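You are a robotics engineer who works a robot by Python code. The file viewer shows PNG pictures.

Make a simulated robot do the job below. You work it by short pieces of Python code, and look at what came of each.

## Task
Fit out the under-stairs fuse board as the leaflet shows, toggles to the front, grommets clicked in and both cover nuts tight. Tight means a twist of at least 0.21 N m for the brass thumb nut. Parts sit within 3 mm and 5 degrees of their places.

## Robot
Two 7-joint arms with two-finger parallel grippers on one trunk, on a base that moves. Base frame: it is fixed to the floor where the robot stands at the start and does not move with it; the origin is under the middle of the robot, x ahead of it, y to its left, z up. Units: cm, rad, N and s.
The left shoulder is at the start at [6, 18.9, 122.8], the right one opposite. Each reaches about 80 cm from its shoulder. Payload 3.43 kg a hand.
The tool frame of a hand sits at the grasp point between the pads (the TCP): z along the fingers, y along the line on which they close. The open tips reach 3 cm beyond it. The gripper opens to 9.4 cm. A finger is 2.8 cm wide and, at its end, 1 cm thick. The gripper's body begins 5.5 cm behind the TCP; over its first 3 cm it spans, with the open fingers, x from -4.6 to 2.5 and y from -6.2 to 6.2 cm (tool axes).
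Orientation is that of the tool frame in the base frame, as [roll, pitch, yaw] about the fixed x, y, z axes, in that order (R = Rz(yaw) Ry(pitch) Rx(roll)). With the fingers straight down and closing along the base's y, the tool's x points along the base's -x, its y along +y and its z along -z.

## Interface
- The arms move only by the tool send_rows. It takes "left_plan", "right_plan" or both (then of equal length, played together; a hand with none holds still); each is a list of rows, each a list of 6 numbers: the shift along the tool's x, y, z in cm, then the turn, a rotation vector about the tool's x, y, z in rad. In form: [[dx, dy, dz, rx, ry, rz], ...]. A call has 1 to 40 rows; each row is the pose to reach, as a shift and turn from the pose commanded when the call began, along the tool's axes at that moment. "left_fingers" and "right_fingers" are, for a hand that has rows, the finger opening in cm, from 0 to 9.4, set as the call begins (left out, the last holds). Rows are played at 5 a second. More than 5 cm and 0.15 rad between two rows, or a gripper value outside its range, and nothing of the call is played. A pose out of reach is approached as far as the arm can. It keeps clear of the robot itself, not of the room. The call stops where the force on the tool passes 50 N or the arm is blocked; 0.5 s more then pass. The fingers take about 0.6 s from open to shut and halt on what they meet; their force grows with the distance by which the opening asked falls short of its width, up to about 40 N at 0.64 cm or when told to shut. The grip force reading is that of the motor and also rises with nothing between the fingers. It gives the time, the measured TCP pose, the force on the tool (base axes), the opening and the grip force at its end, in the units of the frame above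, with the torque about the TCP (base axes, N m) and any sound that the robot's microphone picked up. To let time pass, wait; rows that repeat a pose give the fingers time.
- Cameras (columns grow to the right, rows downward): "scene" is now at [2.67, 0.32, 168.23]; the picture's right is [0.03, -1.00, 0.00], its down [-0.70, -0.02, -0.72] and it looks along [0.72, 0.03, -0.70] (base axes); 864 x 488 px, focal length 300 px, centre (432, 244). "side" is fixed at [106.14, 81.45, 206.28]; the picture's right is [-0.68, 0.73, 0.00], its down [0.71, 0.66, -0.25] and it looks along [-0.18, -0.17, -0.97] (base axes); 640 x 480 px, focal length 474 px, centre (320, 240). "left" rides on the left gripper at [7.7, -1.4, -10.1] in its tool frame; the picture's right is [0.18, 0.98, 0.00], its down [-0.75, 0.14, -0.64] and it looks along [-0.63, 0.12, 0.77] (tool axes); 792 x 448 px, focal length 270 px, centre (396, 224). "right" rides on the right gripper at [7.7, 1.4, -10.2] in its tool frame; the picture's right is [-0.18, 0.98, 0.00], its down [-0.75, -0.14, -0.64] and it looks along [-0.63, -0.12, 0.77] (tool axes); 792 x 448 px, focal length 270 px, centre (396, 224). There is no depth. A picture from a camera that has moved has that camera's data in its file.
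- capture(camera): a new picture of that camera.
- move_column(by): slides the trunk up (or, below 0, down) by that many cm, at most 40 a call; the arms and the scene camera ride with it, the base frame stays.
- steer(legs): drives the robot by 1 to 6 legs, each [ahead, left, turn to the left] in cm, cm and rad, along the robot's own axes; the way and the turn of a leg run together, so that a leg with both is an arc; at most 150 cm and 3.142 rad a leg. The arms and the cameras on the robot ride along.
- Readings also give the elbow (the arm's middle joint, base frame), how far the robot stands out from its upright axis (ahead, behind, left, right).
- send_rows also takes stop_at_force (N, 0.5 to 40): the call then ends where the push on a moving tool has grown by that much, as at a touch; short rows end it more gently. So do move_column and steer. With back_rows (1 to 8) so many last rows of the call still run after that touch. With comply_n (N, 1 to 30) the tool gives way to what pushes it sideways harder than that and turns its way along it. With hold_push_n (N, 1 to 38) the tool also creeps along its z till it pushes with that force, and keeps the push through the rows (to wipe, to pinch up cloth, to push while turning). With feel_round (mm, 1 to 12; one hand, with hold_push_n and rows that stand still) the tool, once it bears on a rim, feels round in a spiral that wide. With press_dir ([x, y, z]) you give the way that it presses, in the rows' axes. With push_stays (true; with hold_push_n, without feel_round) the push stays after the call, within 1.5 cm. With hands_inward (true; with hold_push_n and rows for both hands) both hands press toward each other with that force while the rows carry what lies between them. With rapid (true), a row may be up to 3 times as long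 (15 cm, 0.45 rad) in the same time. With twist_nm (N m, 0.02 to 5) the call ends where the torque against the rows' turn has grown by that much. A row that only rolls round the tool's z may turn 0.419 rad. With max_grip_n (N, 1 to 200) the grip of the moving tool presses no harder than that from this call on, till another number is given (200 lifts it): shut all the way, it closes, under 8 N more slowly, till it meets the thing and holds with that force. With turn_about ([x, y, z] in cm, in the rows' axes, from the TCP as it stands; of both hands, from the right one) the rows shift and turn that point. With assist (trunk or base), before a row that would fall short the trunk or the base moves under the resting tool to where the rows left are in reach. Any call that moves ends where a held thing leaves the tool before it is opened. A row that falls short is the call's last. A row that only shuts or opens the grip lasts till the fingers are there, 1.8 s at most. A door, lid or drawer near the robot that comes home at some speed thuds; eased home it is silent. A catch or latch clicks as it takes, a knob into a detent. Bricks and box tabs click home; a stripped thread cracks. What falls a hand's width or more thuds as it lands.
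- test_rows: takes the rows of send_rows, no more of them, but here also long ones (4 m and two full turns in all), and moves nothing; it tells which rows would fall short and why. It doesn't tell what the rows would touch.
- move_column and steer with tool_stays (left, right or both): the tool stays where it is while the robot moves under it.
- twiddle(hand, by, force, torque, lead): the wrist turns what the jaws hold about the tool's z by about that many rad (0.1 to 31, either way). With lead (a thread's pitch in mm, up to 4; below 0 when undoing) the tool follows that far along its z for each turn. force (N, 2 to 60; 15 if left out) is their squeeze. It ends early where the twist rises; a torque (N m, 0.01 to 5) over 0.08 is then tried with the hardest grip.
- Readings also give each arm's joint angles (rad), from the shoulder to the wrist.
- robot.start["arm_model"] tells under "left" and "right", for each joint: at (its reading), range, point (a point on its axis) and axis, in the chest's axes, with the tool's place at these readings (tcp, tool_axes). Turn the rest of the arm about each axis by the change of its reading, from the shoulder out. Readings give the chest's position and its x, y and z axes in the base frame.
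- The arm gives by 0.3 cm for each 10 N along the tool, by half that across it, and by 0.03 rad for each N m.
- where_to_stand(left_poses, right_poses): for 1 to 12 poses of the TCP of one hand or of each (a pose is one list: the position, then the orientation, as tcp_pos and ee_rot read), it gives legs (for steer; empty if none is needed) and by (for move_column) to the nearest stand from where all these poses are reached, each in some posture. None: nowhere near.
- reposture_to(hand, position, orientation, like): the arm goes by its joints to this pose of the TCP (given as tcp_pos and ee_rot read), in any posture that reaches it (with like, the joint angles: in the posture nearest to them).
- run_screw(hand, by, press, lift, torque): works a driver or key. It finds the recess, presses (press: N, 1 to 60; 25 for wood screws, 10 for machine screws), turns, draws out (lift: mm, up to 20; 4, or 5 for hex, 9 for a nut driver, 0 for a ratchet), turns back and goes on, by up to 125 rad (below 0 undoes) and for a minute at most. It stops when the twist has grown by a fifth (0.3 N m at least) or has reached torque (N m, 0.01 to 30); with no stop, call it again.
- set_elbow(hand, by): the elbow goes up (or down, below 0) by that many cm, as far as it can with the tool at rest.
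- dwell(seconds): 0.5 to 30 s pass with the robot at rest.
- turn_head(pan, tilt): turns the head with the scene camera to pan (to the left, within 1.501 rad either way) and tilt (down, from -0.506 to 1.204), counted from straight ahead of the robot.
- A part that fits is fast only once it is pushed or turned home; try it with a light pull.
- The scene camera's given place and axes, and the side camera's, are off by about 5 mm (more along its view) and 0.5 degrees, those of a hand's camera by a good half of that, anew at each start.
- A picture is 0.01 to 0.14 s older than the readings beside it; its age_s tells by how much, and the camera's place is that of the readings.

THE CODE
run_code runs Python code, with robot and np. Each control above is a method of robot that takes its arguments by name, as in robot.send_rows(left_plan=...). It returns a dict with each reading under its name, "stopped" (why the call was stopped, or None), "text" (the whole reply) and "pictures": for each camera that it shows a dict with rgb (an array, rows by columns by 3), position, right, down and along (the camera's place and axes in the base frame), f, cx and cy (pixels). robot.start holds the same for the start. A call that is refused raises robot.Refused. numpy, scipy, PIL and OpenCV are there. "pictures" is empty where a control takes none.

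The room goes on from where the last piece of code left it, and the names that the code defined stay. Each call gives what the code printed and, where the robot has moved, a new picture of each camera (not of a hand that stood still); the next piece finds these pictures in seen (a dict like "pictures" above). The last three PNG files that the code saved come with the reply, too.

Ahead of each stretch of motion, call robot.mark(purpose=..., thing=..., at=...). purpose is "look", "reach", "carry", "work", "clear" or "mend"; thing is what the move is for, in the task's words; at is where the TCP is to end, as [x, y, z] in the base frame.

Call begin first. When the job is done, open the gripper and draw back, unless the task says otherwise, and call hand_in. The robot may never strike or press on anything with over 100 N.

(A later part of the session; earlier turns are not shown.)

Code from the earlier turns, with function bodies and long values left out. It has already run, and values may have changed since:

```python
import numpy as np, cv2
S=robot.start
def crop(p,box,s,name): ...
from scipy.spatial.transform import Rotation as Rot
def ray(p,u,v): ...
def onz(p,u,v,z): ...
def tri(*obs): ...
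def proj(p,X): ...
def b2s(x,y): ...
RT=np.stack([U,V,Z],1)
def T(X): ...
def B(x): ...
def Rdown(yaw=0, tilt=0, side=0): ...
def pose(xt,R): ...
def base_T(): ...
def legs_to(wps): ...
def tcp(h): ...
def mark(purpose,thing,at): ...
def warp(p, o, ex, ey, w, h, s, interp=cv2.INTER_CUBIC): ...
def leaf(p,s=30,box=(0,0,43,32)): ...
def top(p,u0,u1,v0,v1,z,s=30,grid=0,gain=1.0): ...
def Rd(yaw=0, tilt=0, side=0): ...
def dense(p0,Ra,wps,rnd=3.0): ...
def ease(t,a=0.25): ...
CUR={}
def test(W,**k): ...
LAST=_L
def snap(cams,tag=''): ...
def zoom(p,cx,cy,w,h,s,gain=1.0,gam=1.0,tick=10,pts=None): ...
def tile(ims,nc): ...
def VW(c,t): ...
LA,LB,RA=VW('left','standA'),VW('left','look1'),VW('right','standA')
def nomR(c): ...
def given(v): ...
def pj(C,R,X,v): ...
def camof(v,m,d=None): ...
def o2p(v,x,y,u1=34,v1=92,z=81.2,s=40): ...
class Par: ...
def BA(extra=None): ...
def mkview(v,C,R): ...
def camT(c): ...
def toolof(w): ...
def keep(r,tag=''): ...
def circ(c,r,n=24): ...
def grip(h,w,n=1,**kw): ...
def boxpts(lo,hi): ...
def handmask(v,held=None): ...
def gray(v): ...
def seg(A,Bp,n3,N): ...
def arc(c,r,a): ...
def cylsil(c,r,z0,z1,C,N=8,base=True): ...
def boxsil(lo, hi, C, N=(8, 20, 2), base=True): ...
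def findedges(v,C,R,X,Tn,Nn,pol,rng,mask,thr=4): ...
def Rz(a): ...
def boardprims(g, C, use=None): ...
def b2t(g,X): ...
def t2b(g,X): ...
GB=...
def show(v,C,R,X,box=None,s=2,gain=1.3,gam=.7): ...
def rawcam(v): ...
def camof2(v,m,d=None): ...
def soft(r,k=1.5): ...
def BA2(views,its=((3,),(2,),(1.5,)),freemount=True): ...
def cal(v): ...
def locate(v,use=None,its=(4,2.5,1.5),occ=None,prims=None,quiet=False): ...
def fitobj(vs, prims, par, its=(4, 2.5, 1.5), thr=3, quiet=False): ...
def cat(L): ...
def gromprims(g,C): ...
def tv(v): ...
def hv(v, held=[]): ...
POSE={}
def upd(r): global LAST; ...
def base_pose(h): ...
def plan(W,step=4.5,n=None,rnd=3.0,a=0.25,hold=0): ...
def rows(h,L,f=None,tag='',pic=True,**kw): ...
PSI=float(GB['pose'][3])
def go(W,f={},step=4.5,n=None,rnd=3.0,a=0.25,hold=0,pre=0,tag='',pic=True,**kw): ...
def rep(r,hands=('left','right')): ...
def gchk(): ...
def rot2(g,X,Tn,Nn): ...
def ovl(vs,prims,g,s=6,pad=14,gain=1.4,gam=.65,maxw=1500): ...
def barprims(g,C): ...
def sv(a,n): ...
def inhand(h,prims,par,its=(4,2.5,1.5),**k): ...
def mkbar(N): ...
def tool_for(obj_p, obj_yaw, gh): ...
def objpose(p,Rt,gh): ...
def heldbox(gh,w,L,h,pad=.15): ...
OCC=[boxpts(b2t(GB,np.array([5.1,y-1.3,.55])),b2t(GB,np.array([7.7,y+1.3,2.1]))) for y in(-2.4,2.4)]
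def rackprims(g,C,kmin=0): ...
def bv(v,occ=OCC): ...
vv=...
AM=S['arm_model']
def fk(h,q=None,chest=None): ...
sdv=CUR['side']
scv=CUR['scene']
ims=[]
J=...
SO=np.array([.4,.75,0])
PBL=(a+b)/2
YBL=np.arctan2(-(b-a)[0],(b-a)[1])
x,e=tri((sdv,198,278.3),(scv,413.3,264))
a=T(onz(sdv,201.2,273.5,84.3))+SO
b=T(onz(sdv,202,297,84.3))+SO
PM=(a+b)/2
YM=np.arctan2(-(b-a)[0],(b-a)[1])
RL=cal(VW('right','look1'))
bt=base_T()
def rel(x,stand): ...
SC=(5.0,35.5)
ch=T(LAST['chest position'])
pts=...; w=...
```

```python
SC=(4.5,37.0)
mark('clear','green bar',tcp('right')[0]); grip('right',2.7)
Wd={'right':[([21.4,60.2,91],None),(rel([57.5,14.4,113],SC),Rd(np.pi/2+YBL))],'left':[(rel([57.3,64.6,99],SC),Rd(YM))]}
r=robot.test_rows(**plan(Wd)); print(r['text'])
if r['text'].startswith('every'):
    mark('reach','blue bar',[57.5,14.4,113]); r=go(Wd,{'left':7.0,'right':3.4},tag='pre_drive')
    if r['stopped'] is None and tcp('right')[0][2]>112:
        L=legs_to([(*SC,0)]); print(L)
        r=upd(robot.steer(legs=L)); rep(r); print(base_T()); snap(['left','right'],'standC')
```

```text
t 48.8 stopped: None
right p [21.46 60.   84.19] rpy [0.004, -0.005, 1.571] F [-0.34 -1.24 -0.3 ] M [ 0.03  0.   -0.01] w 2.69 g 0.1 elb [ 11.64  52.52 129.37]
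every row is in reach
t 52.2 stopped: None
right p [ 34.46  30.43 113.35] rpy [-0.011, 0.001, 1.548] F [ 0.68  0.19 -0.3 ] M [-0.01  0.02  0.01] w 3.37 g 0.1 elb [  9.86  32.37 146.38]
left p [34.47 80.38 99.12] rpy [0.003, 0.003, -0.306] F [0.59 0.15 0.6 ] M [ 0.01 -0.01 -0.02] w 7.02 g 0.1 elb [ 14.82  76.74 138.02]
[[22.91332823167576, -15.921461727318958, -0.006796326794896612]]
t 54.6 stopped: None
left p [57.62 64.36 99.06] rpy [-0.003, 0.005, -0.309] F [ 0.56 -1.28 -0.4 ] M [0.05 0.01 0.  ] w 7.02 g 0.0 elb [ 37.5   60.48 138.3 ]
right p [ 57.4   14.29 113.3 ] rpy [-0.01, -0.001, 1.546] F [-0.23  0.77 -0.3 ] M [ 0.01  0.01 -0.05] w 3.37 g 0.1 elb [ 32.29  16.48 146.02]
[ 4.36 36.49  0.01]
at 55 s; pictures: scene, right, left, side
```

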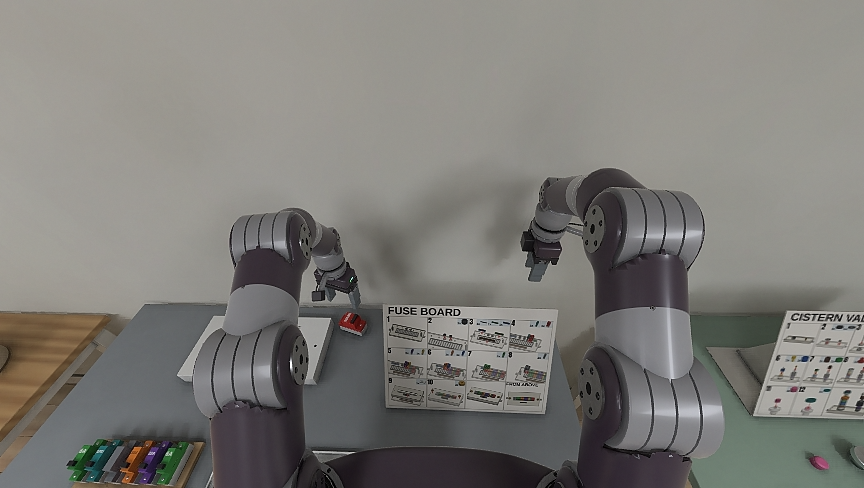

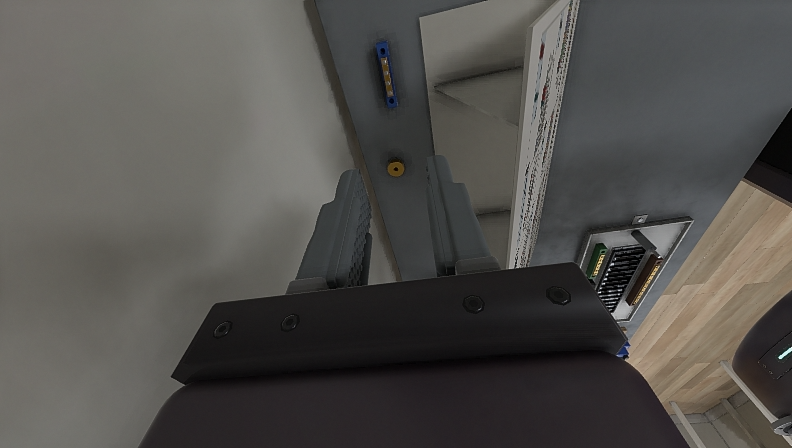

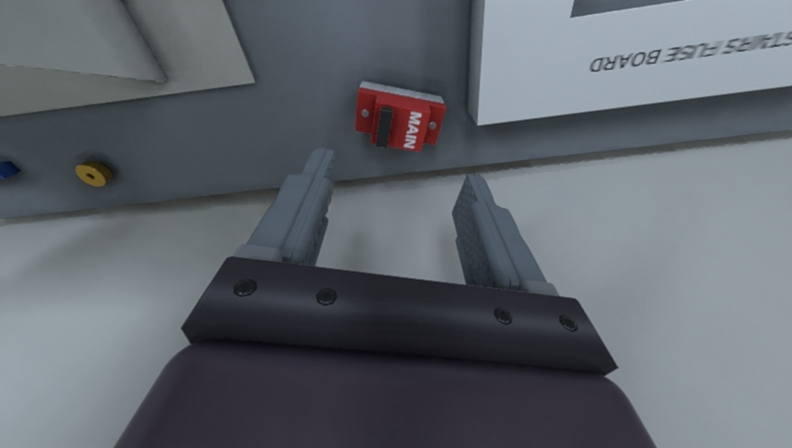

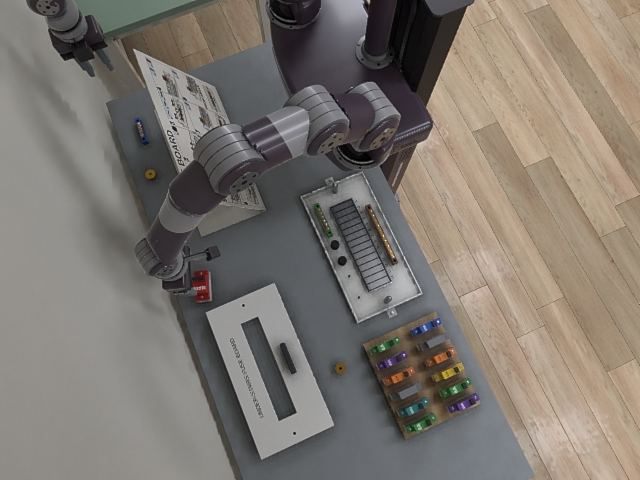

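```python
LC,RC=VW('left','standC'),VW('right','standC'); LT=VW('left','g1_hov')
sv(tile([zoom(LC,400,116,110,90,7,1.4,.8),zoom(RC,388,75,110,90,7,1.6,.8),zoom(LT,430,95,110,130,7,1.4,.8),zoom(LT,600,125,110,130,7,1.4,.8)],2),'a.png')
print(list(T(onz(cal(RC),383,51,81.7))),list(T(onz(cal(RC),392,101,81.7))),T(onz(cal(RC),395.5,169.5,81)),T(onz(cal(LC),90,176,81)))
print('foot',T(onz(cal(RC),419,17,80.2)),T(onz(cal(RC),435,88,80.2)),T(onz(cal(LC),255,83,80.2)))
```

```text
[np.float64(58.79877664503058), np.float64(11.37207197634087), np.float64(81.7)] [np.float64(58.9755444935162), np.float64(17.611812211535103), np.float64(81.7)] [60.86 28.93 81.  ] [61.02 27.23 81.  ]
foot [53.62  8.94 80.2 ] [52.59 17.54 80.2 ] [54.03 50.75 80.2 ]
at 55 s; pictures: a.png
```

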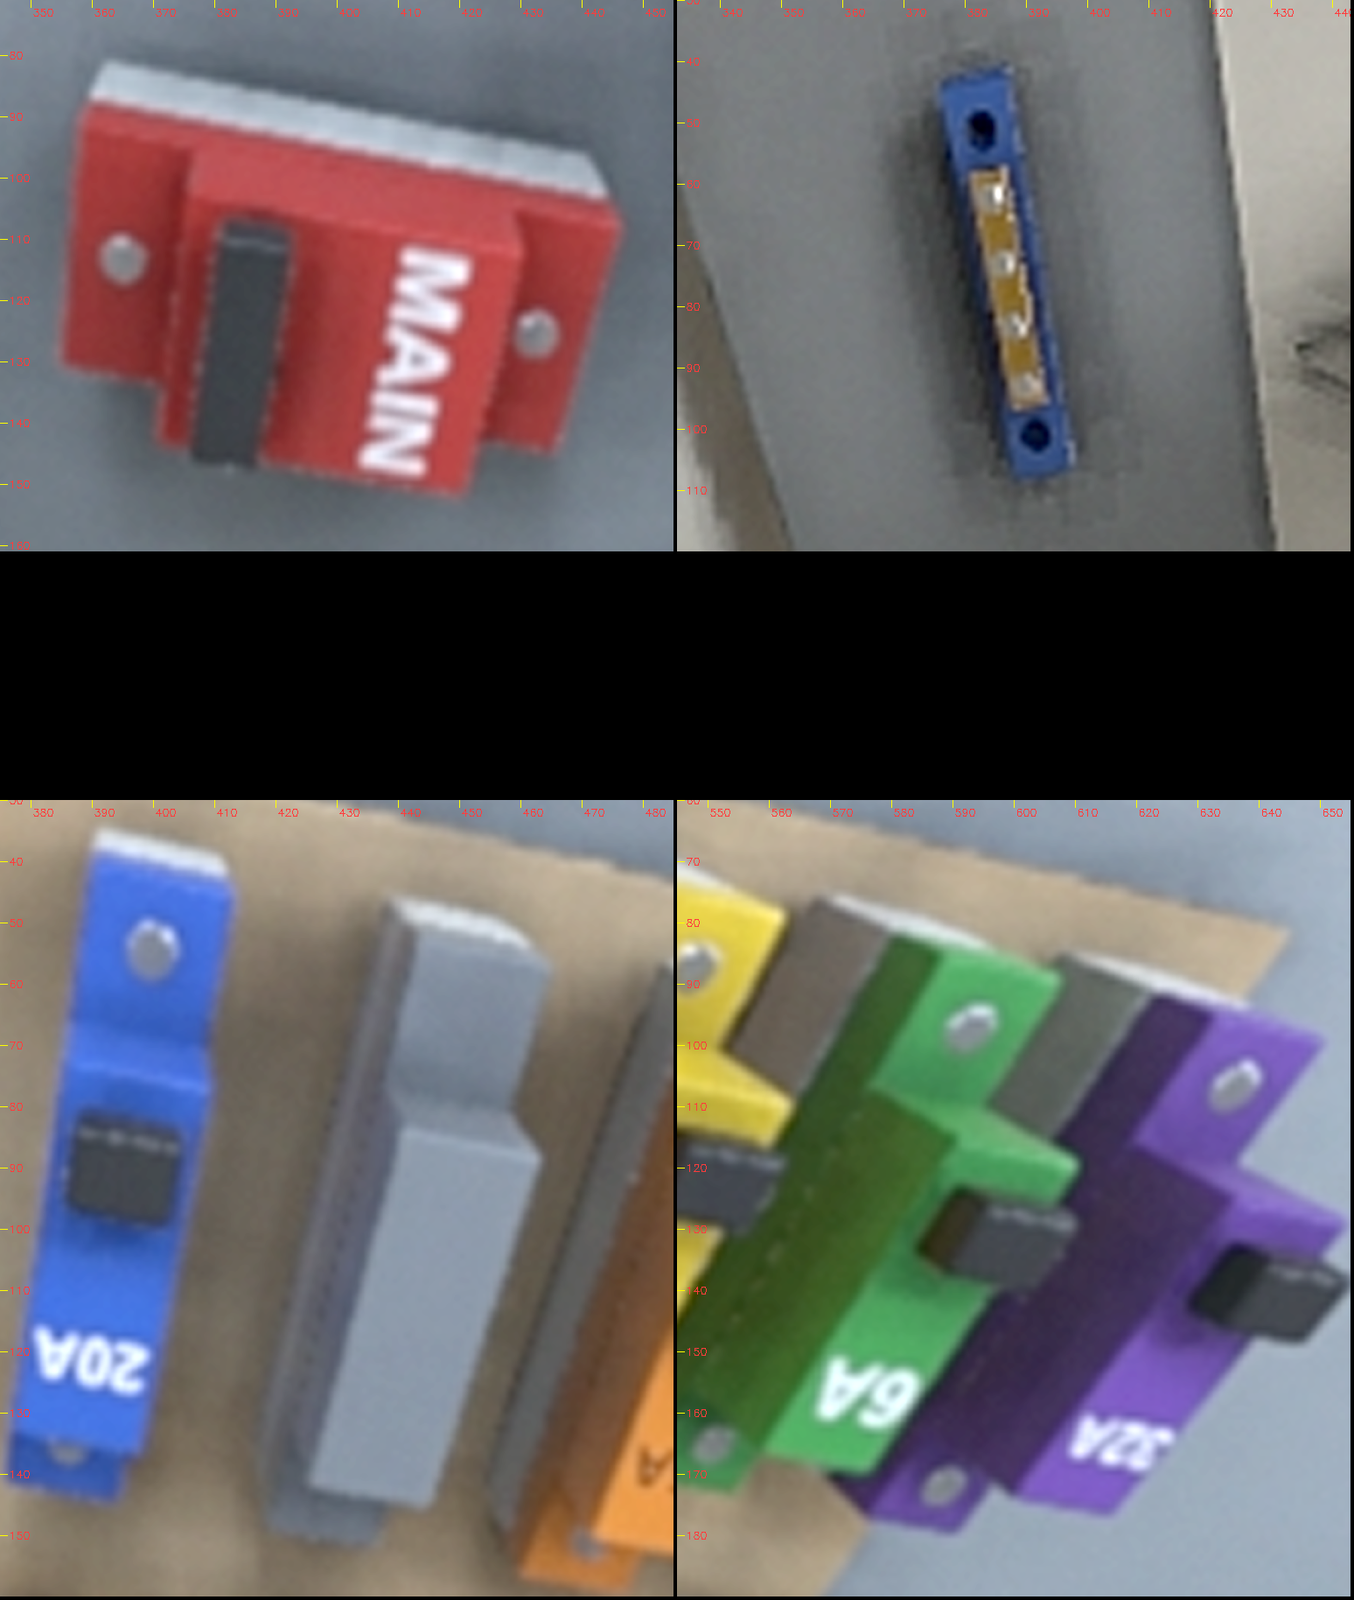

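```python
w=cal(LC)
for z in(83.5,84,84.5,85):
    a,b=T(onz(w,365,113,z)),T(onz(w,432.3,125.5,z)); print(z,a,b,np.linalg.norm(a-b))
for z in(86,86.5,87):
    c=[T(onz(w,*q,z)) for q in[(375.8,103.3),(430,111.3),(421,152),(370.2,143)]]; print(z,np.mean(c,0),[round(np.linalg.norm(c[i]-c[i-1]),2) for i in range(4)])
wa=cal(LA)
for z in(86.5,87,87.5):
    c=[T(onz(wa,*q,z)) for q in[(681.8,89.6),(700.8,94.2),(660,144.2),(644.8,141.4)]]; print(z,np.mean(c,0),[round(np.linalg.norm(c[i]-c[i-1]),2) for i in range(4)])
wt=cal(LT)
x,e=tri((wa,739,104.2),(wt,424,196.3)); print(T(x),e)
sv(tile([zoom(LT,400,205,110,100,7,1.4,.8),zoom(VW('left','pre_drive'),396,224,792,448,1,1.2,.9,tick=100)],2),'a.png')
```

```text
83.5 [57.14 61.33 83.5 ] [59.04 67.44 83.5 ] 6.394636551726445
84 [57.   61.41 84.  ] [58.86 67.39 84.  ] 6.270108818075385
84.5 [56.85 61.48 84.5 ] [58.68 67.35 84.5 ] 6.145581084424346
85 [56.7  61.56 85.  ] [58.49 67.31 85.  ] 6.021053350773302
86 [58.03 64.39 86.  ] [np.float64(3.42), np.float64(4.5), np.float64(3.62), np.float64(4.66)]
86.5 [57.85 64.41 86.5 ] [np.float64(3.35), np.float64(4.4), np.float64(3.54), np.float64(4.56)]
87 [57.67 64.43 87.  ] [np.float64(3.27), np.float64(4.3), np.float64(3.46), np.float64(4.46)]
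86.5 [20.67 97.75 86.5 ] [np.float64(4.64), np.float64(1.94), np.float64(4.59), np.float64(1.68)]
87 [20.6  97.23 87.  ] [np.float64(4.55), np.float64(1.9), np.float64(4.5), np.float64(1.64)]
87.5 [20.53 96.71 87.5 ] [np.float64(4.46), np.float64(1.86), np.float64(4.41), np.float64(1.61)]
[ 17.88 102.24  86.14] [0.75, 0.75]
at 55 s; pictures: a.png
```

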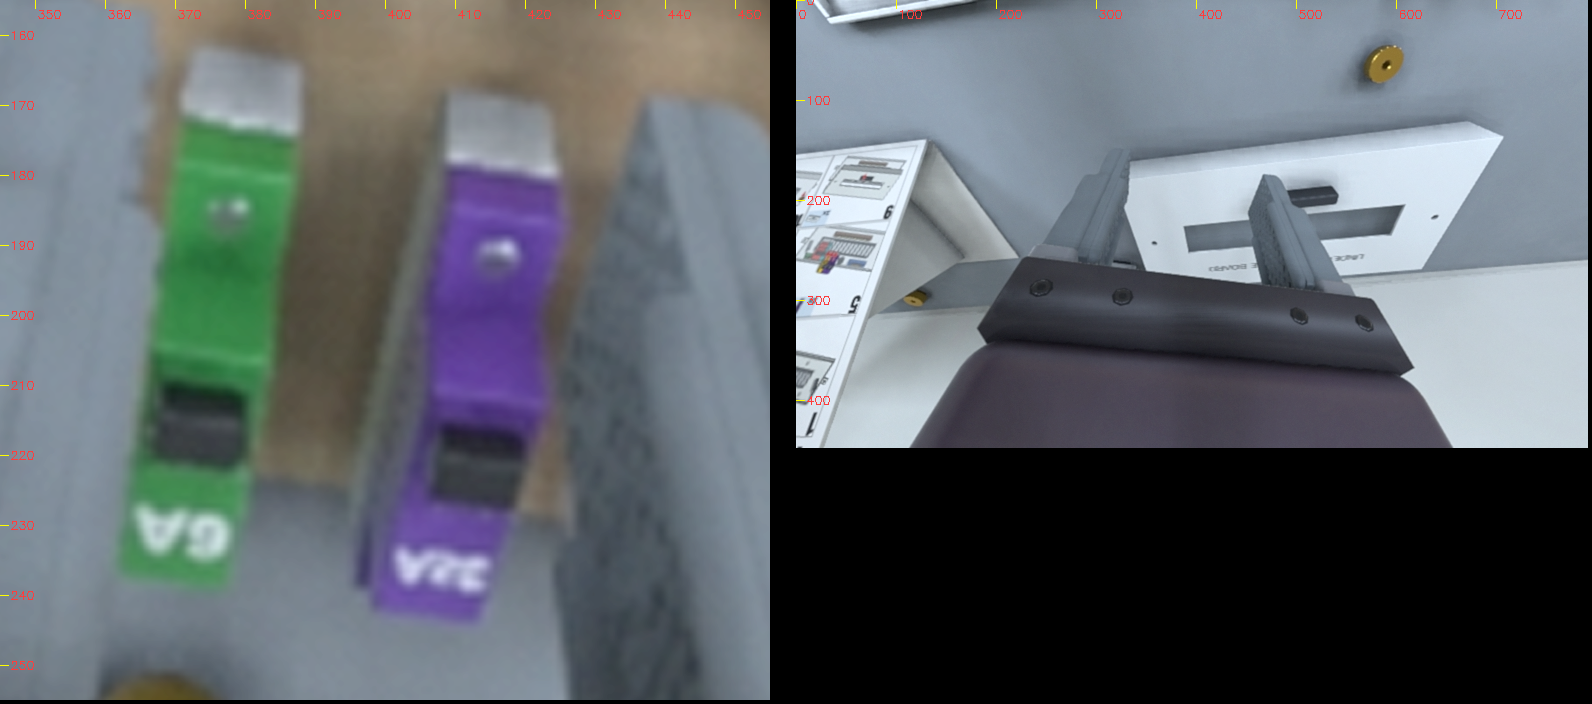

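```python
_fe=findedges
def findedges(v,C,R,X,Tn,Nn,pol,rng,mask,thr=4):
    pol=np.broadcast_to(pol,(len(X),)); q,n,ok=_fe(v,C,R,X,Tn,Nn,np.where(pol==9,0,pol),rng,mask,thr); return q,n,ok&(pol!=9)
def hidden(X,C,boxes,eps=.02):
    h=np.zeros(len(X),bool); D=C-X; D=np.where(abs(D)<1e-9,1e-9,D)
    for lo,hi in boxes:
        t1=(np.asarray(lo)+eps-X)/D; t2=(np.asarray(hi)-eps-X)/D
        tn=np.minimum(t1,t2).max(1); tf=np.maximum(t1,t2).min(1); h|=(tf>np.maximum(tn,0))&(tn<1)
    return h
def rect(x0,x1,y0,y1,z,nx,ny,m=.12,sides='xXyY'):
    L=[]
    if 'y' in sides: L.append(seg([x0+m,y0,z],[x1-m,y0,z],[0,-1,0],nx))
    if 'Y' in sides: L.append(seg([x0+m,y1,z],[x1-m,y1,z],[0,1,0],nx))
    if 'x' in sides: L.append(seg([x0,y0+m,z],[x0,y1-m,z],[-1,0,0],ny))
    if 'X' in sides: L.append(seg([x1,y0+m,z],[x1,y1-m,z],[1,0,0],ny))
    return L
def verts(x0,x1,y0,y1,z0,z1,n,m=.12): return [seg([x,y,z0+m],[x,y,z1-m],[np.sign(x-(x0+x1)/2),np.sign(y-(y0+y1)/2),0],n) for x in(x0,x1) for y in(y0,y1)]
def brkboxes(d,wide=0,blank=False):
    Lb,w,z0,zg,zs,Ln,zn,t0,t1,wt,zt,xs,zsc=d; w=w+.9*wide; wt=wt+.9*wide
    return [([-Lb,-w,z0],[Lb,w,zs]),([-Ln,-w,zs-.5],[Ln,w,zn])]+([] if blank else [([t0,-wt,zn-.3],[t1,wt,zt])])
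def brklocal(d,Cb,wide=0,blank=False):
    Lb,w,z0,zg,zs,Ln,zn,t0,t1,wt,zt,xs,zsc=d; w=w+.9*wide; wt=wt+.9*wide; ny=5+4*wide
    L=rect(-Ln,Ln,-w,w,zn,10,ny)+verts(-Ln,Ln,-w,w,zs,zn,5)+rect(-Lb,-Ln,-w,w,zs,4,ny,sides='xyY')+rect(Ln,Lb,-w,w,zs,4,ny,sides='XyY')
    L+=verts(-Lb,Lb,-w,w,z0,zs,6)+rect(-Lb,Lb,-w,w,z0,12,ny)+rect(-Lb,Lb,-w,w,zg,12,ny)
    if not blank: L+=rect(t0,t1,-wt,wt,zt,3,ny)+[arc([s*xs,0,zsc],.3,np.arange(8)*np.pi/4) for s in(-1,1)]
    X,Tn,Nn,pol=cat([(a,0) for a in L]); pol=np.where(hidden(X,Cb,brkboxes(d,wide,blank)),9,pol)
    return X,Tn,Nn,pol
def RM(p): return Rot.from_euler('xyz',[p[4],p[5],p[3]]).as_matrix() if len(p)>4 else Rz(p[3])
def brk(p,d,C,wide=0,blank=False,others=()):
    Q=RM(p); X,Tn,Nn,pol=brklocal(d,(C-p[:3])@Q,wide,blank); X=X@Q.T+p[:3]
    for po,wd,bl in others:
        Qo=RM(po); pol=np.where(hidden((X-po[:3])@Qo,(C-po[:3])@Qo,brkboxes(d,wd,bl),-.03),9,pol)
    return X,Tn@Q.T,Nn@Q.T,pol
D0=np.array([3.9,.88,.7,2.7,4.3,2.25,6.5,-1.7,-.7,.65,7.2,3.08,4.4])
def join(L): return tuple(np.concatenate(x) for x in zip(*L))
def vis(pr): return lambda g,C:(lambda a:(a[0][a[3]!=9],))(pr(g,C))
pm0=np.array([57.8,64.41,79.96,np.pi/2-.30])
prm=lambda g,C: brk(g['p'],g['d'],C,1)
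g0=dict(p=pm0,d=D0)
a=T(onz(wt,372,222,86.9));print(a,T(onz(wt,395,105,86.9)))
prg=lambda g,C: brk(g['p'],g['d'],C)
g1=dict(p=np.array([20.6,97.3,80.4,0]),d=D0)
sv(tile(ovl([tv(LC)],vis(prm),g0,6)+ovl([tv(LA),tv(LT)],vis(prg),g1,5),3),'a.png')
```

```text
[20.69 97.17 86.9 ] [ 8.94 97.36 86.9 ]
at 55 s; pictures: a.png
```

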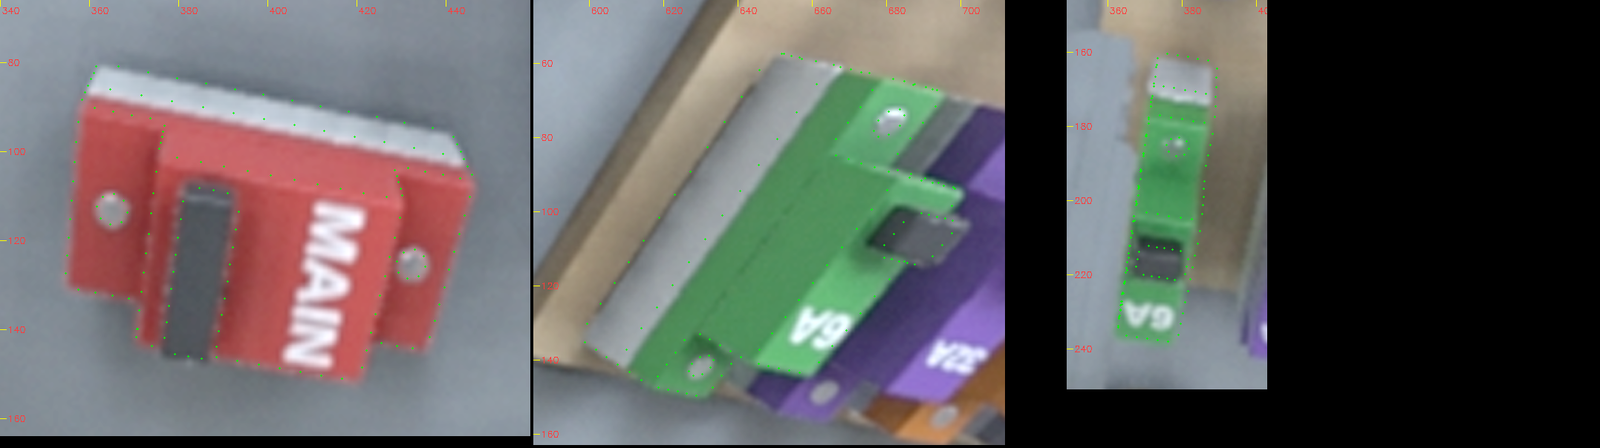

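```python
CC={id(x):given(cal(x))[0] for x in (LC,LA,LT)}
def pr3(g,C):
    if np.allclose(C,CC[id(LC)]): return brk(g['pm'],g['d'],C,1)
    a=brk(g['pg'],g['d'],C)
    return a if np.allclose(C,CC[id(LA)]) else join([a,brk(g['pb'],g['d'],C)])
g3=fitobj([tv(LC),tv(LA),tv(LT)],pr3,dict(pm=(pm0,[.3,.3,.04,.05]),pg=([20.6,97.25,80.4,0],[.3,.3,.4,.03]),pb=([8.9,97.3,80.4,0],[.3,.3,.4,.03]),d=(D0,.3)),its=(3,2.5,2,1.5,1.5))
sv(tile(ovl([tv(LC),tv(LA),tv(LT)],vis(pr3),g3,5),3),'a.png')
bar4=mkbar(4); w=cal(RC); a=T(onz(w,384.5,61.8,82.1)); b=T(onz(w,390,92.5,82.1)); sp=np.linalg.norm(a-b)/3
GS4=np.array([.695,4,1.73,3.1,.339]);K4=np.array([sp,2.15,.26])
gbl=fitobj([tv(RC)],bar4,dict(p=([58.89,14.5,79.93,-.025],[.3,.3,.04,.03]),s=(GS4,.005),k=(K4,[.03,.003,.003])),its=(2.5,2,1.5))
```

```text
fit n [134, 137, 198] med [0.22, 0.21, 0.14]
   pm [57.874, 64.426, 79.959, 1.272] +- [0.019, 0.007, 0.038, 0.003]
   pg [20.601, 97.214, 80.643, 0.005] +- [0.007, 0.014, 0.064, 0.003]
   pb [9.076, 97.169, 80.527, 0.005] +- [0.018, 0.006, 0.077, 0.002]
   d [3.891, 0.869, 0.804, 2.95, 4.222, 2.263, 6.421, -1.779, -0.817, 0.64, 7.296, 3.122, 4.279] +- [0.008, 0.005, 0.068, 0.066, 0.063, 0.008, 0.064, 0.013, 0.013, 0.012, 0.065, 0.012, 0.065]
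fit n [136] med [0.18]
   p [58.925, 14.52, 79.927, -0.025] +- [0.011, 0.013, 0.039, 0.004]
   s [0.695, 3.999, 1.73, 3.101, 0.338] +- [0.005, 0.005, 0.005, 0.005, 0.005]
   k [1.28, 2.15, 0.26] +- [0.016, 0.003, 0.003]
at 55 s; pictures: a.png
```

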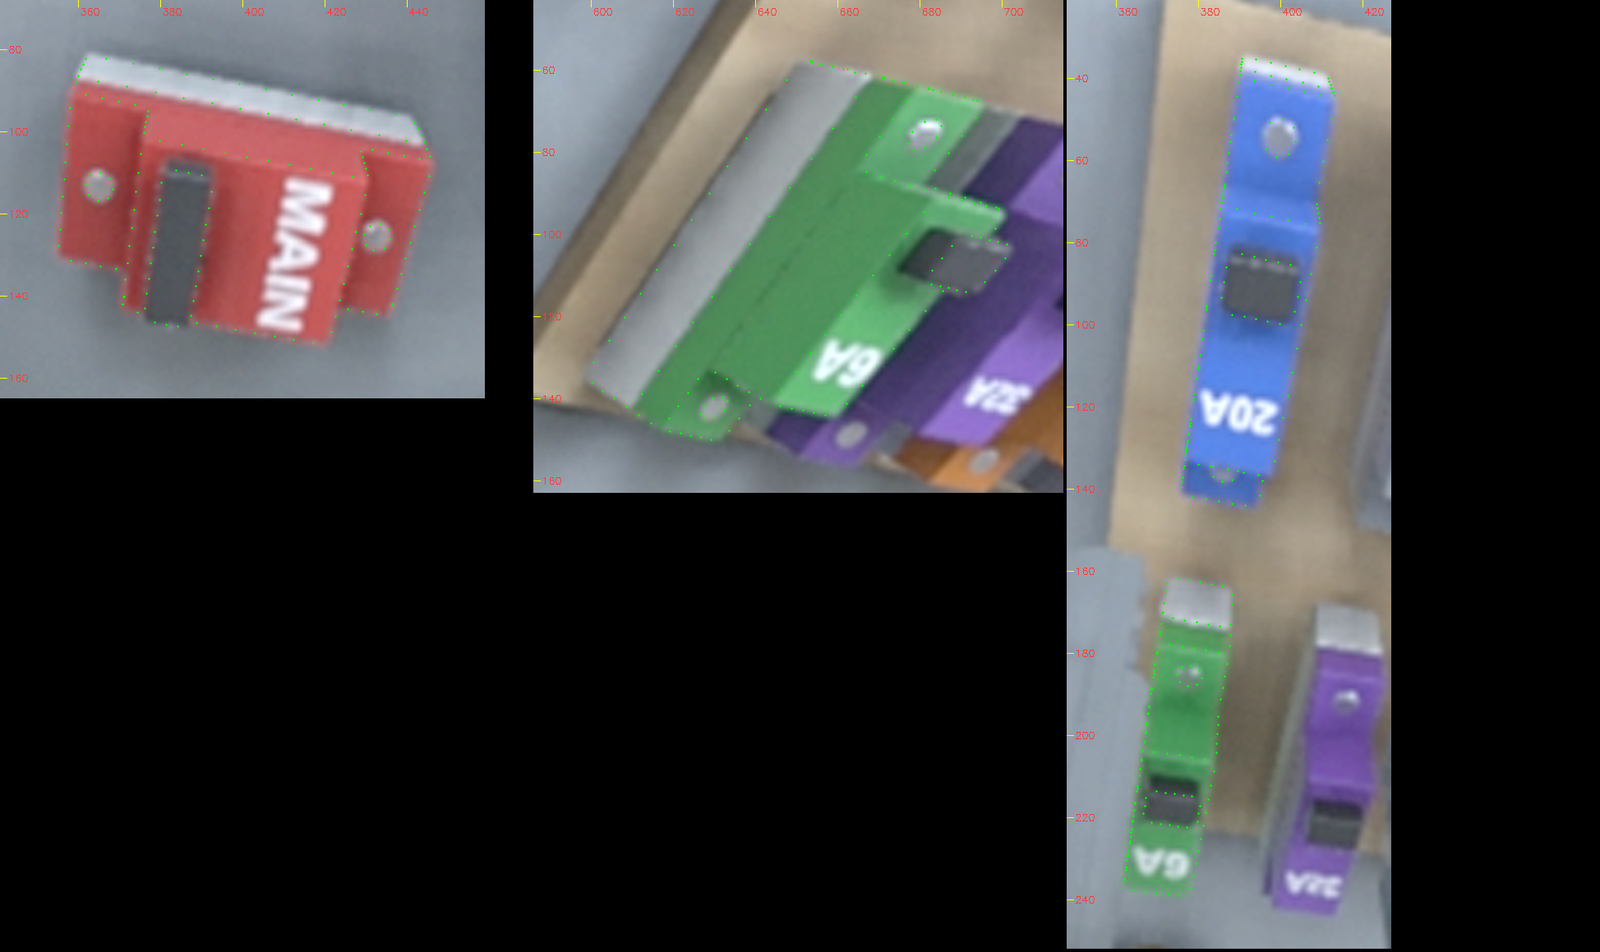

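```python
DB=g3['d'].copy(); K4=gbl['k'].copy()
for h in('left','right'): POSE[h]=toolof(cal(CUR[h]))
pM=np.array([57.87,64.43,87.9]); pB=np.array([58.92,14.52,83.65])
Wd={'right':[([*pB[:2],100],Rd(np.pi/2-.025)),(pB,None)],'left':[([*pM[:2],94],Rd(1.272-np.pi/2)),(pM,None)]}
r=robot.test_rows(**plan(Wd,step=3.8)); print(r['text'])
if r['text'].startswith('every'):
    mark('reach','blue bar',pB); r=go(Wd,{'left':6.3},step=3.8,tag='bl_at')
    J,ax=fk('right'); d=J[4]-J[5]; d/=np.linalg.norm(d); print(LAST['right_joint angles'],'forearm axis to leaflet top',abs(np.cross(d,[0,1,0])@(np.array([49.3,0,106.5])-J[5])))
    ghb=inhand('right',bar4,dict(p=([0,0,-3.7,np.pi/2],[.3,.3,.1,.02]),s=(GS4,.003),k=(K4,[.03,.003,.003])),its=(6,4,2,1.5))
    prm=lambda g,C: brk(g['p'],DB,C,1)
    ghm=inhand('left',prm,dict(p=([0,0,-7.94,np.pi/2],[.3,.3,.15,.03])),its=(6,4,2,1.5))
    sv(tile(ovl([hv(CUR['right'])],bar4,ghb,4)+ovl([hv(CUR['left'])],vis(prm),ghm,4),2),'a.png')
```

```text
every row is in reach
t 57.4 stopped: None
right p [58.63 14.36 83.81] rpy [-0.0, 0.0, 1.546] F [0.34 0.47 0.5 ] M [ 0.03 -0.01 -0.03] w 3.37 g 0.1 elb [ 41.33  15.77 125.89]
left p [57.75 64.44 87.87] rpy [0.002, -0.001, -0.301] F [ 0.26 -0.1  -0.5 ] M [0.   0.   0.01] w 6.33 g 0.1 elb [ 40.35  61.33 129.49]
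[0.08, 1.237, 0.295, 1.059, -0.002, 0.546, -1.623] forearm axis to leaflet top 6.824663608749587
fit n [134] med [0.2]
   p [-0.029, -0.245, -3.825, 1.566] +- [0.015, 0.005, 0.024, 0.001]
   s [0.695, 3.999, 1.73, 3.101, 0.341] +- [0.003, 0.003, 0.003, 0.003, 0.003]
   k [1.272, 2.15, 0.261] +- [0.007, 0.003, 0.003]
fit n [107] med [0.32]
   p [0.11, -0.072, -7.891, 1.571] +- [0.012, 0.005, 0.02, 0.003]
at 57 s; pictures: scene, right, left, side, a.png
```

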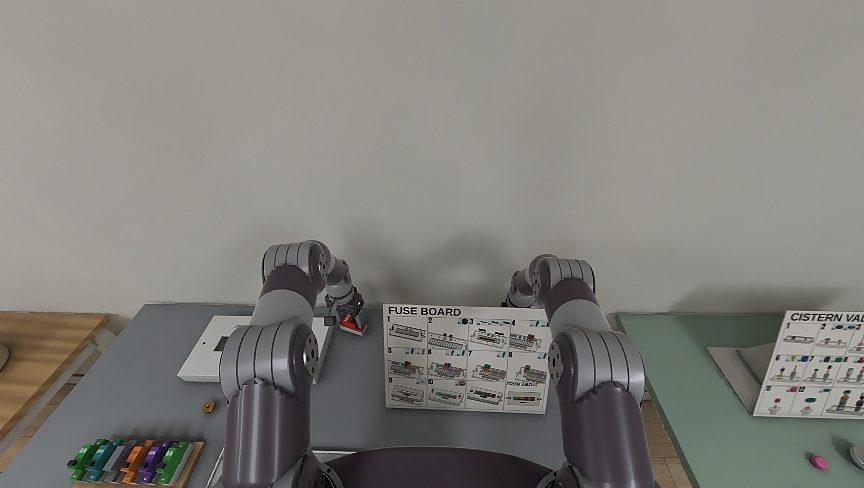

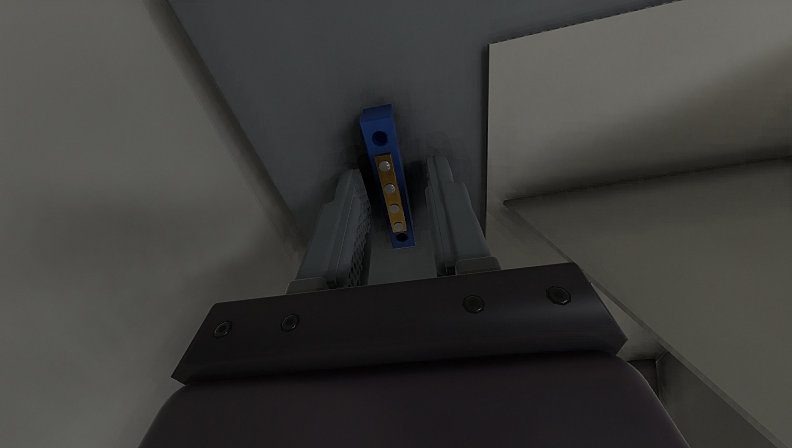

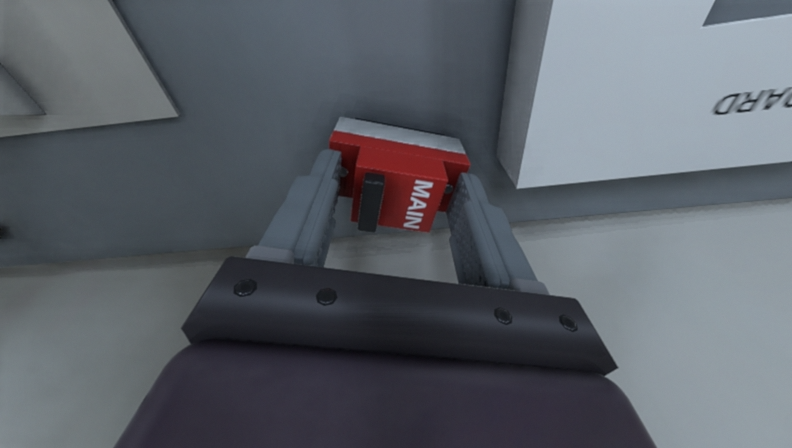

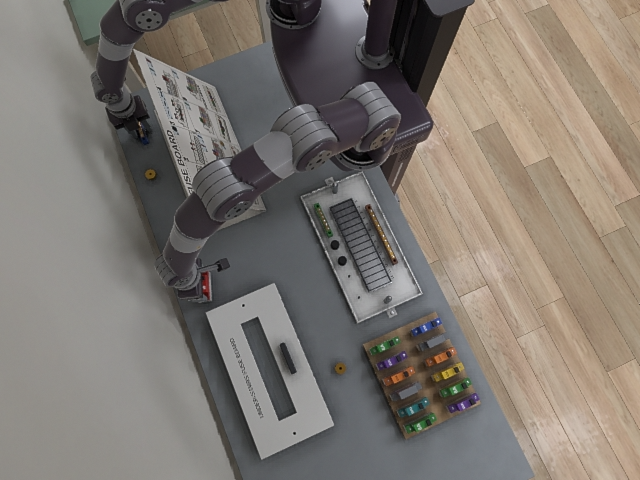

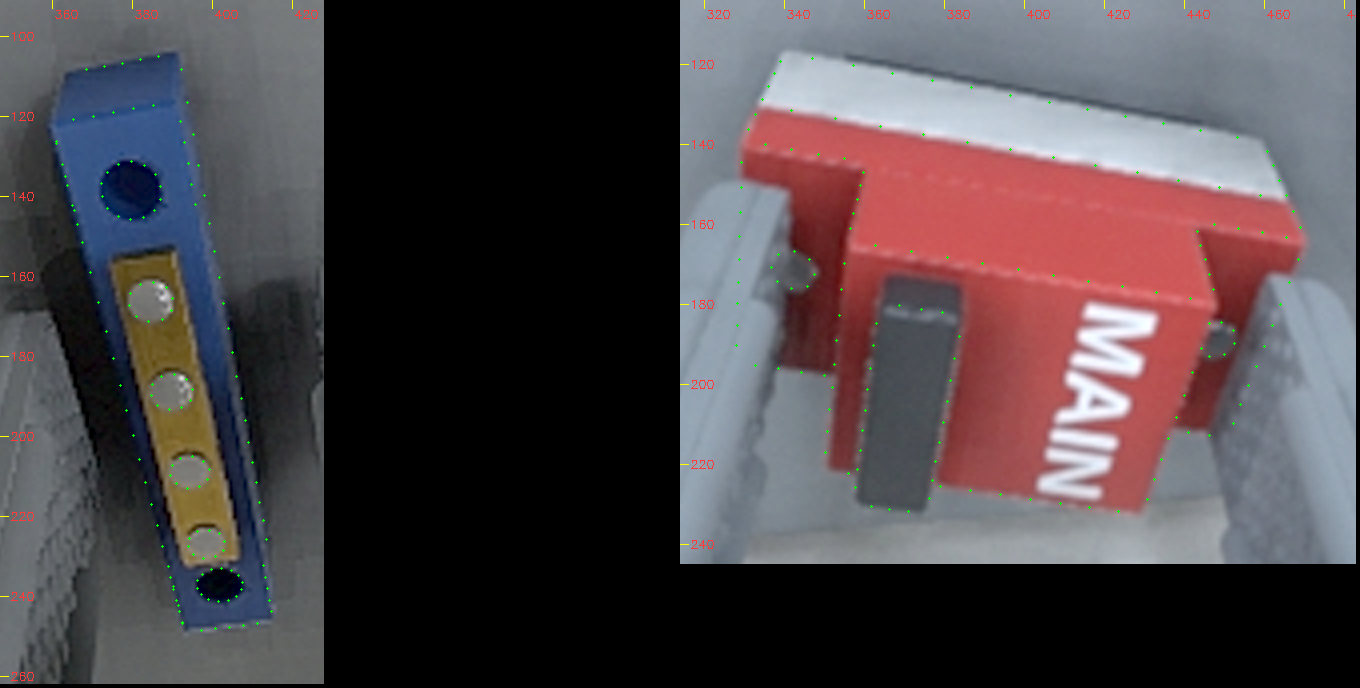

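```python
grip(['left','right'],0)
SB=(-18.0,68.0); bt=base_T()
if LAST['right_width']>1.1 and LAST['left_width']>4.1:
    Wd={'right':[([58.6,14.4,104],None),([56.8,14.6,113.5],Rd(np.pi/2))],'left':[([57.75,64.44,96],None),(rel([16.5,99,100],SB),Rd(-np.pi/2))]}
    r=robot.test_rows(**plan(Wd)); print(r['text'])
    if r['text'].startswith('every'):
        mark('carry','blue bar',[21.3,80.2,86]); r=go(Wd,tag='bl_up')
        ghb=inhand('right',bar4,dict(p=([0,0,-3.8,np.pi/2],[.3,.3,.1,.02]),s=(GS4,.003),k=(K4,[.03,.003,.003])),its=(4,2,1.5))
        if r['stopped'] is None and tcp('right')[0][2]>112.5 and LAST['right_width']>1.1:
            L=legs_to([(*SB,0)]); print(L)
            r=upd(robot.steer(legs=L)); rep(r); print(base_T()); snap(['left','right'],'standB')
```

```text
t 58.4 stopped: None
left p [57.76 64.44 87.89] rpy [0.002, 0.0, -0.302] F [-0.08  0.18  0.6 ] M [ 0.03 -0.09 -0.01] w 4.44 g 40.3 elb [ 40.35  61.33 129.49]
right p [58.63 14.36 83.83] rpy [0.002, 0.0, 1.546] F [ 0.54  0.02 -0.4 ] M [-0.01  0.03  0.04] w 1.29 g 40.1 elb [ 41.68  15.55 125.75]
every row is in reach
t 62.0 stopped: None
right p [ 56.68  14.95 113.35] rpy [0.001, 0.004, 1.573] F [ 0.59 -0.61 -0.2 ] M [0.01 0.01 0.  ] w 1.25 g 39.7 elb [ 32.05  16.56 146.66]
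left p [ 38.83  67.39 100.04] rpy [0.003, -0.003, -1.568] F [ 1.26  0.87 -2.  ] M [-0.01  0.03  0.  ] w 4.44 g 40.1 elb [ 28.33  63.19 145.86]
fit n [71] med [0.2]
   p [-0.074, 0.004, -3.786, 1.574] +- [0.016, 0.009, 0.036, 0.002]
   s [0.696, 4.0, 1.73, 3.1, 0.34] +- [0.003, 0.003, 0.003, 0.003, 0.003]
   k [1.279, 2.15, 0.261] +- [0.01, 0.003, 0.003]
[[-22.227918592209058, 31.590148285949375, -0.007796326794896613]]
t 65.0 stopped: None
left p [16.72 99.14 99.91] rpy [0.002, -0.003, -1.579] F [ 0.35 -0.06 -2.8 ] M [ 0.02 -0.01  0.  ] w 4.44 g 40.1 elb [  6.23  95.19 145.51]
right p [ 34.02  46.41 113.31] rpy [-0.004, 0.001, 1.56] F [-0.45  0.02 -0.2 ] M [ 0.02 -0.01  0.01] w 1.25 g 40.1 elb [  9.7   48.39 146.58]
[-17.85  69.09  -0.01]
at 65 s; pictures: scene, right, left, side
```

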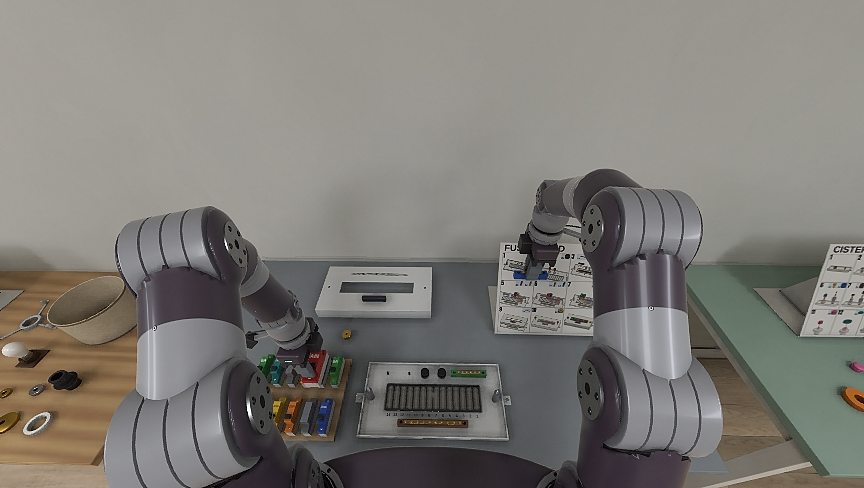

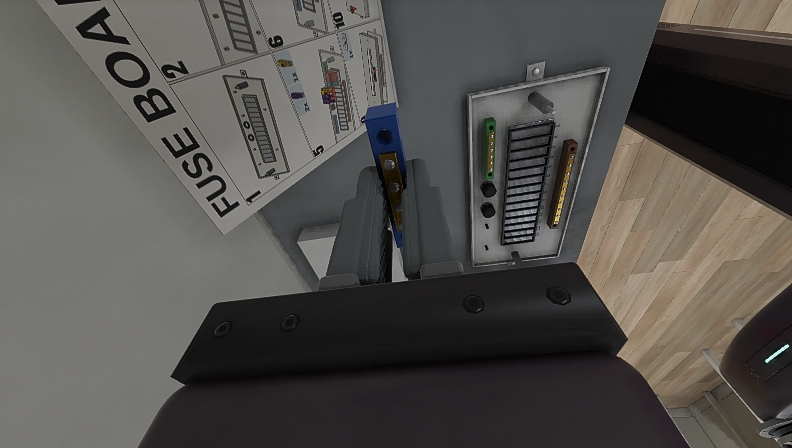

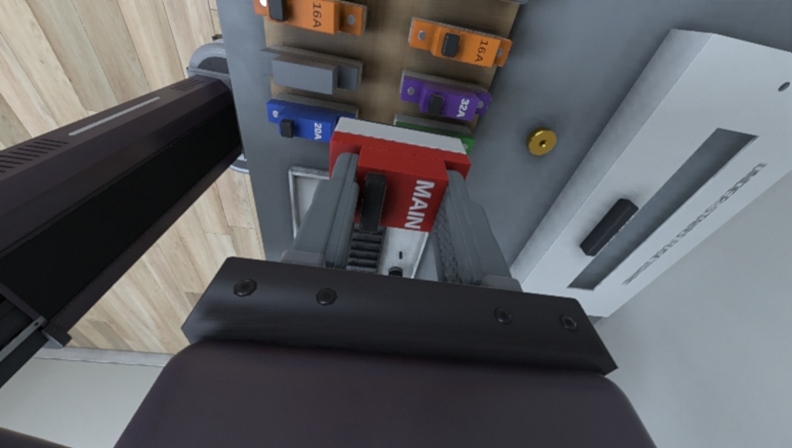

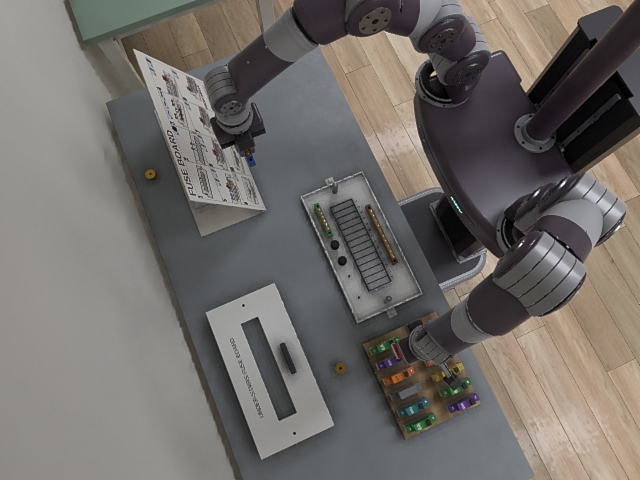

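```python
def rackprims(g,C,kmin=0):
    xo,xi,yo,t,hr,zf,pitch,y0,x0=g['rk']; Ls=[]
    for s in(-1,1):
        z=zf if s*(C[0]-x0)>xo else hr
        Ls.append((seg([x0+s*xo,y0-yo,z],[x0+s*xo,y0+yo,z],[s,0,0],30),1))
        z=zf if s*(C[1]-y0)>yo else hr
        Ls.append((seg([x0-xo,y0+s*yo,z],[x0+xo,y0+s*yo,z],[0,s,0],8),1))
    for k in range(15):
        y=y0+(k-7)*pitch; s=1 if y>C[1] else -1
        if (k==0 and s<0) or (k==14 and s>0): s=-s; z=zf
        else: z=hr
        Ls.append((seg([x0-2.2,y+s*t,z],[x0+2.2,y+s*t,z],[0,s,0],5),1))
    return cat(Ls)
vv2=vv+[VW('right','br_in'),VW('right','gr_in')]
for v in vv2[-2:]: locate(v,use=('rim','pin','col','post','stud'),occ=OCC if v['tag']=='gr_in' else OCC[:2],quiet=True)
grk=fitobj([bv(v) for v in vv2],rackprims,dict(rk=([3.35,3.05,12.7,.12,1.03,.39,1.8,0,0.03],[.1,.1,.2,.1,.1,.2,.01,.1,.1])),its=(2,1.5))
INST=[([5.2,y-1.2,.57],[7.6,y+1.2,2.0]) for y in(-2.4,2.4)]+[([-7.1,-9,0],[-5.7,9,2.1]),([5.7,-15,0],[7.1,-5,2.1])]
POSTB=[([-.62,y-.62,0],[.62,y+.62,4.9]) for y in(-16.78,16.78)]
BARS=[(-6.39,0,10,1.535,8.1),(6.39,-9.985,6,1.163,4.1)]
def boardprims2(g,C,use=None):
    L=[boardprims(g,C,('rim','pin','col','post','stud')),rackprims(grk,C)]
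    X,Tn,Nn,pol=join(L); pol=np.where(hidden(X,C,INST+POSTB,-.02),9,pol); L=[(X,Tn,Nn,pol)]
    if use=='bars':
        for x,y,N,sp,d in BARS:
            X,Tn,Nn,pol=cat([(arc([x,y+(k-(N-1)/2)*sp,2.15],.26,np.arange(6)*np.pi/3),0) for k in range(N)])
            L.append((X,Tn,Nn,np.where(hidden(X,C,INST),9,pol)))
    return join(L)
def loc(h,held=None,use=None,show_=False):
    v=CUR[h]; v['held']=held or []
    POSE[h]=locate(v,use=use,prims=boardprims2)
    if show_:
        C,R=given(cal(v)); a=boardprims2(GB,t2b(GB,C),use); sv(show(v,C,R,b2t(GB,a[0][a[3]!=9])),'a.png')
    return POSE[h]
p,Rt=loc('right',heldbox(ghb,.7,4,2.2))
tb=b2t(GB,np.array([6.39,9.985,0])); pt,Rt_=tool_for(tb,PSI+np.pi,ghb); print(pt)
Wd={'right':[([22.5,76,96],Rt_),([*pt[:2],90],None),(pt+[0,0,1.9],None)]}
r=robot.test_rows(**plan(Wd)); print(r['text'])
if r['text'].startswith('every'):
    mark('carry','blue bar',pt+[0,0,1.9]); r=go(Wd,tag='bl_hov')
    ghb=inhand('right',bar4,dict(p=(ghb['p'],[.3,.3,.1,.02]),s=(GS4,.003),k=(K4,.003)),its=(3,2,1.5))
    p,Rt=loc('right',heldbox(ghb,.7,4,2.2),show_=True); print(objpose(p,Rt,ghb),tb)
```

```text
fit n [83, 85, 31, 89, 93, 67, 59, 51, 51, 65, 49] med [0.11, 0.1, 0.12, 0.14, 0.1, 0.09, 0.11, 0.3, 0.13, 0.08, 0.11]
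   rk [3.393, 3.05, 12.702, 0.114, 1.017, 0.395, 1.798, 0.001, 0.002] +- [0.003, 0.1, 0.005, 0.003, 0.005, 0.01, 0.0, 0.002, 0.003]
locate right n 449 med 0.16 d [ 0.03 -0.02 -0.  ] tool [ 33.98  46.41 113.26] rpy [-0.0038, 0.002, 1.5611]
[21.28 80.3  84.35]
every row is in reach
t 68.3 stopped: None
right p [21.5  80.28 86.27] rpy [-0.002, 0.003, 1.569] F [-0.57  0.3  -0.8 ] M [ 0.02  0.04 -0.01] w 1.25 g 40.0 elb [ 10.71  70.05 129.97]
fit n [62] med [0.17]
   p [-0.073, 0.001, -3.778, 1.573] +- [0.018, 0.01, 0.04, 0.003]
   s [0.695, 4.001, 1.73, 3.099, 0.339] +- [0.003, 0.003, 0.003, 0.003, 0.003]
   k [1.28, 2.15, 0.259] +- [0.003, 0.003, 0.003]
locate right n 133 med 0.19 d [ 0.05 -0.05 -0.06] tool [21.39 80.21 86.28] rpy [-0.002, 0.0014, 1.5701]
(array([21.39, 80.13, 82.5 ]), array([ 0.  ,  0.  , -3.14])) [21.27 80.23 80.56]
at 68 s; pictures: scene, right, side, a.png
```

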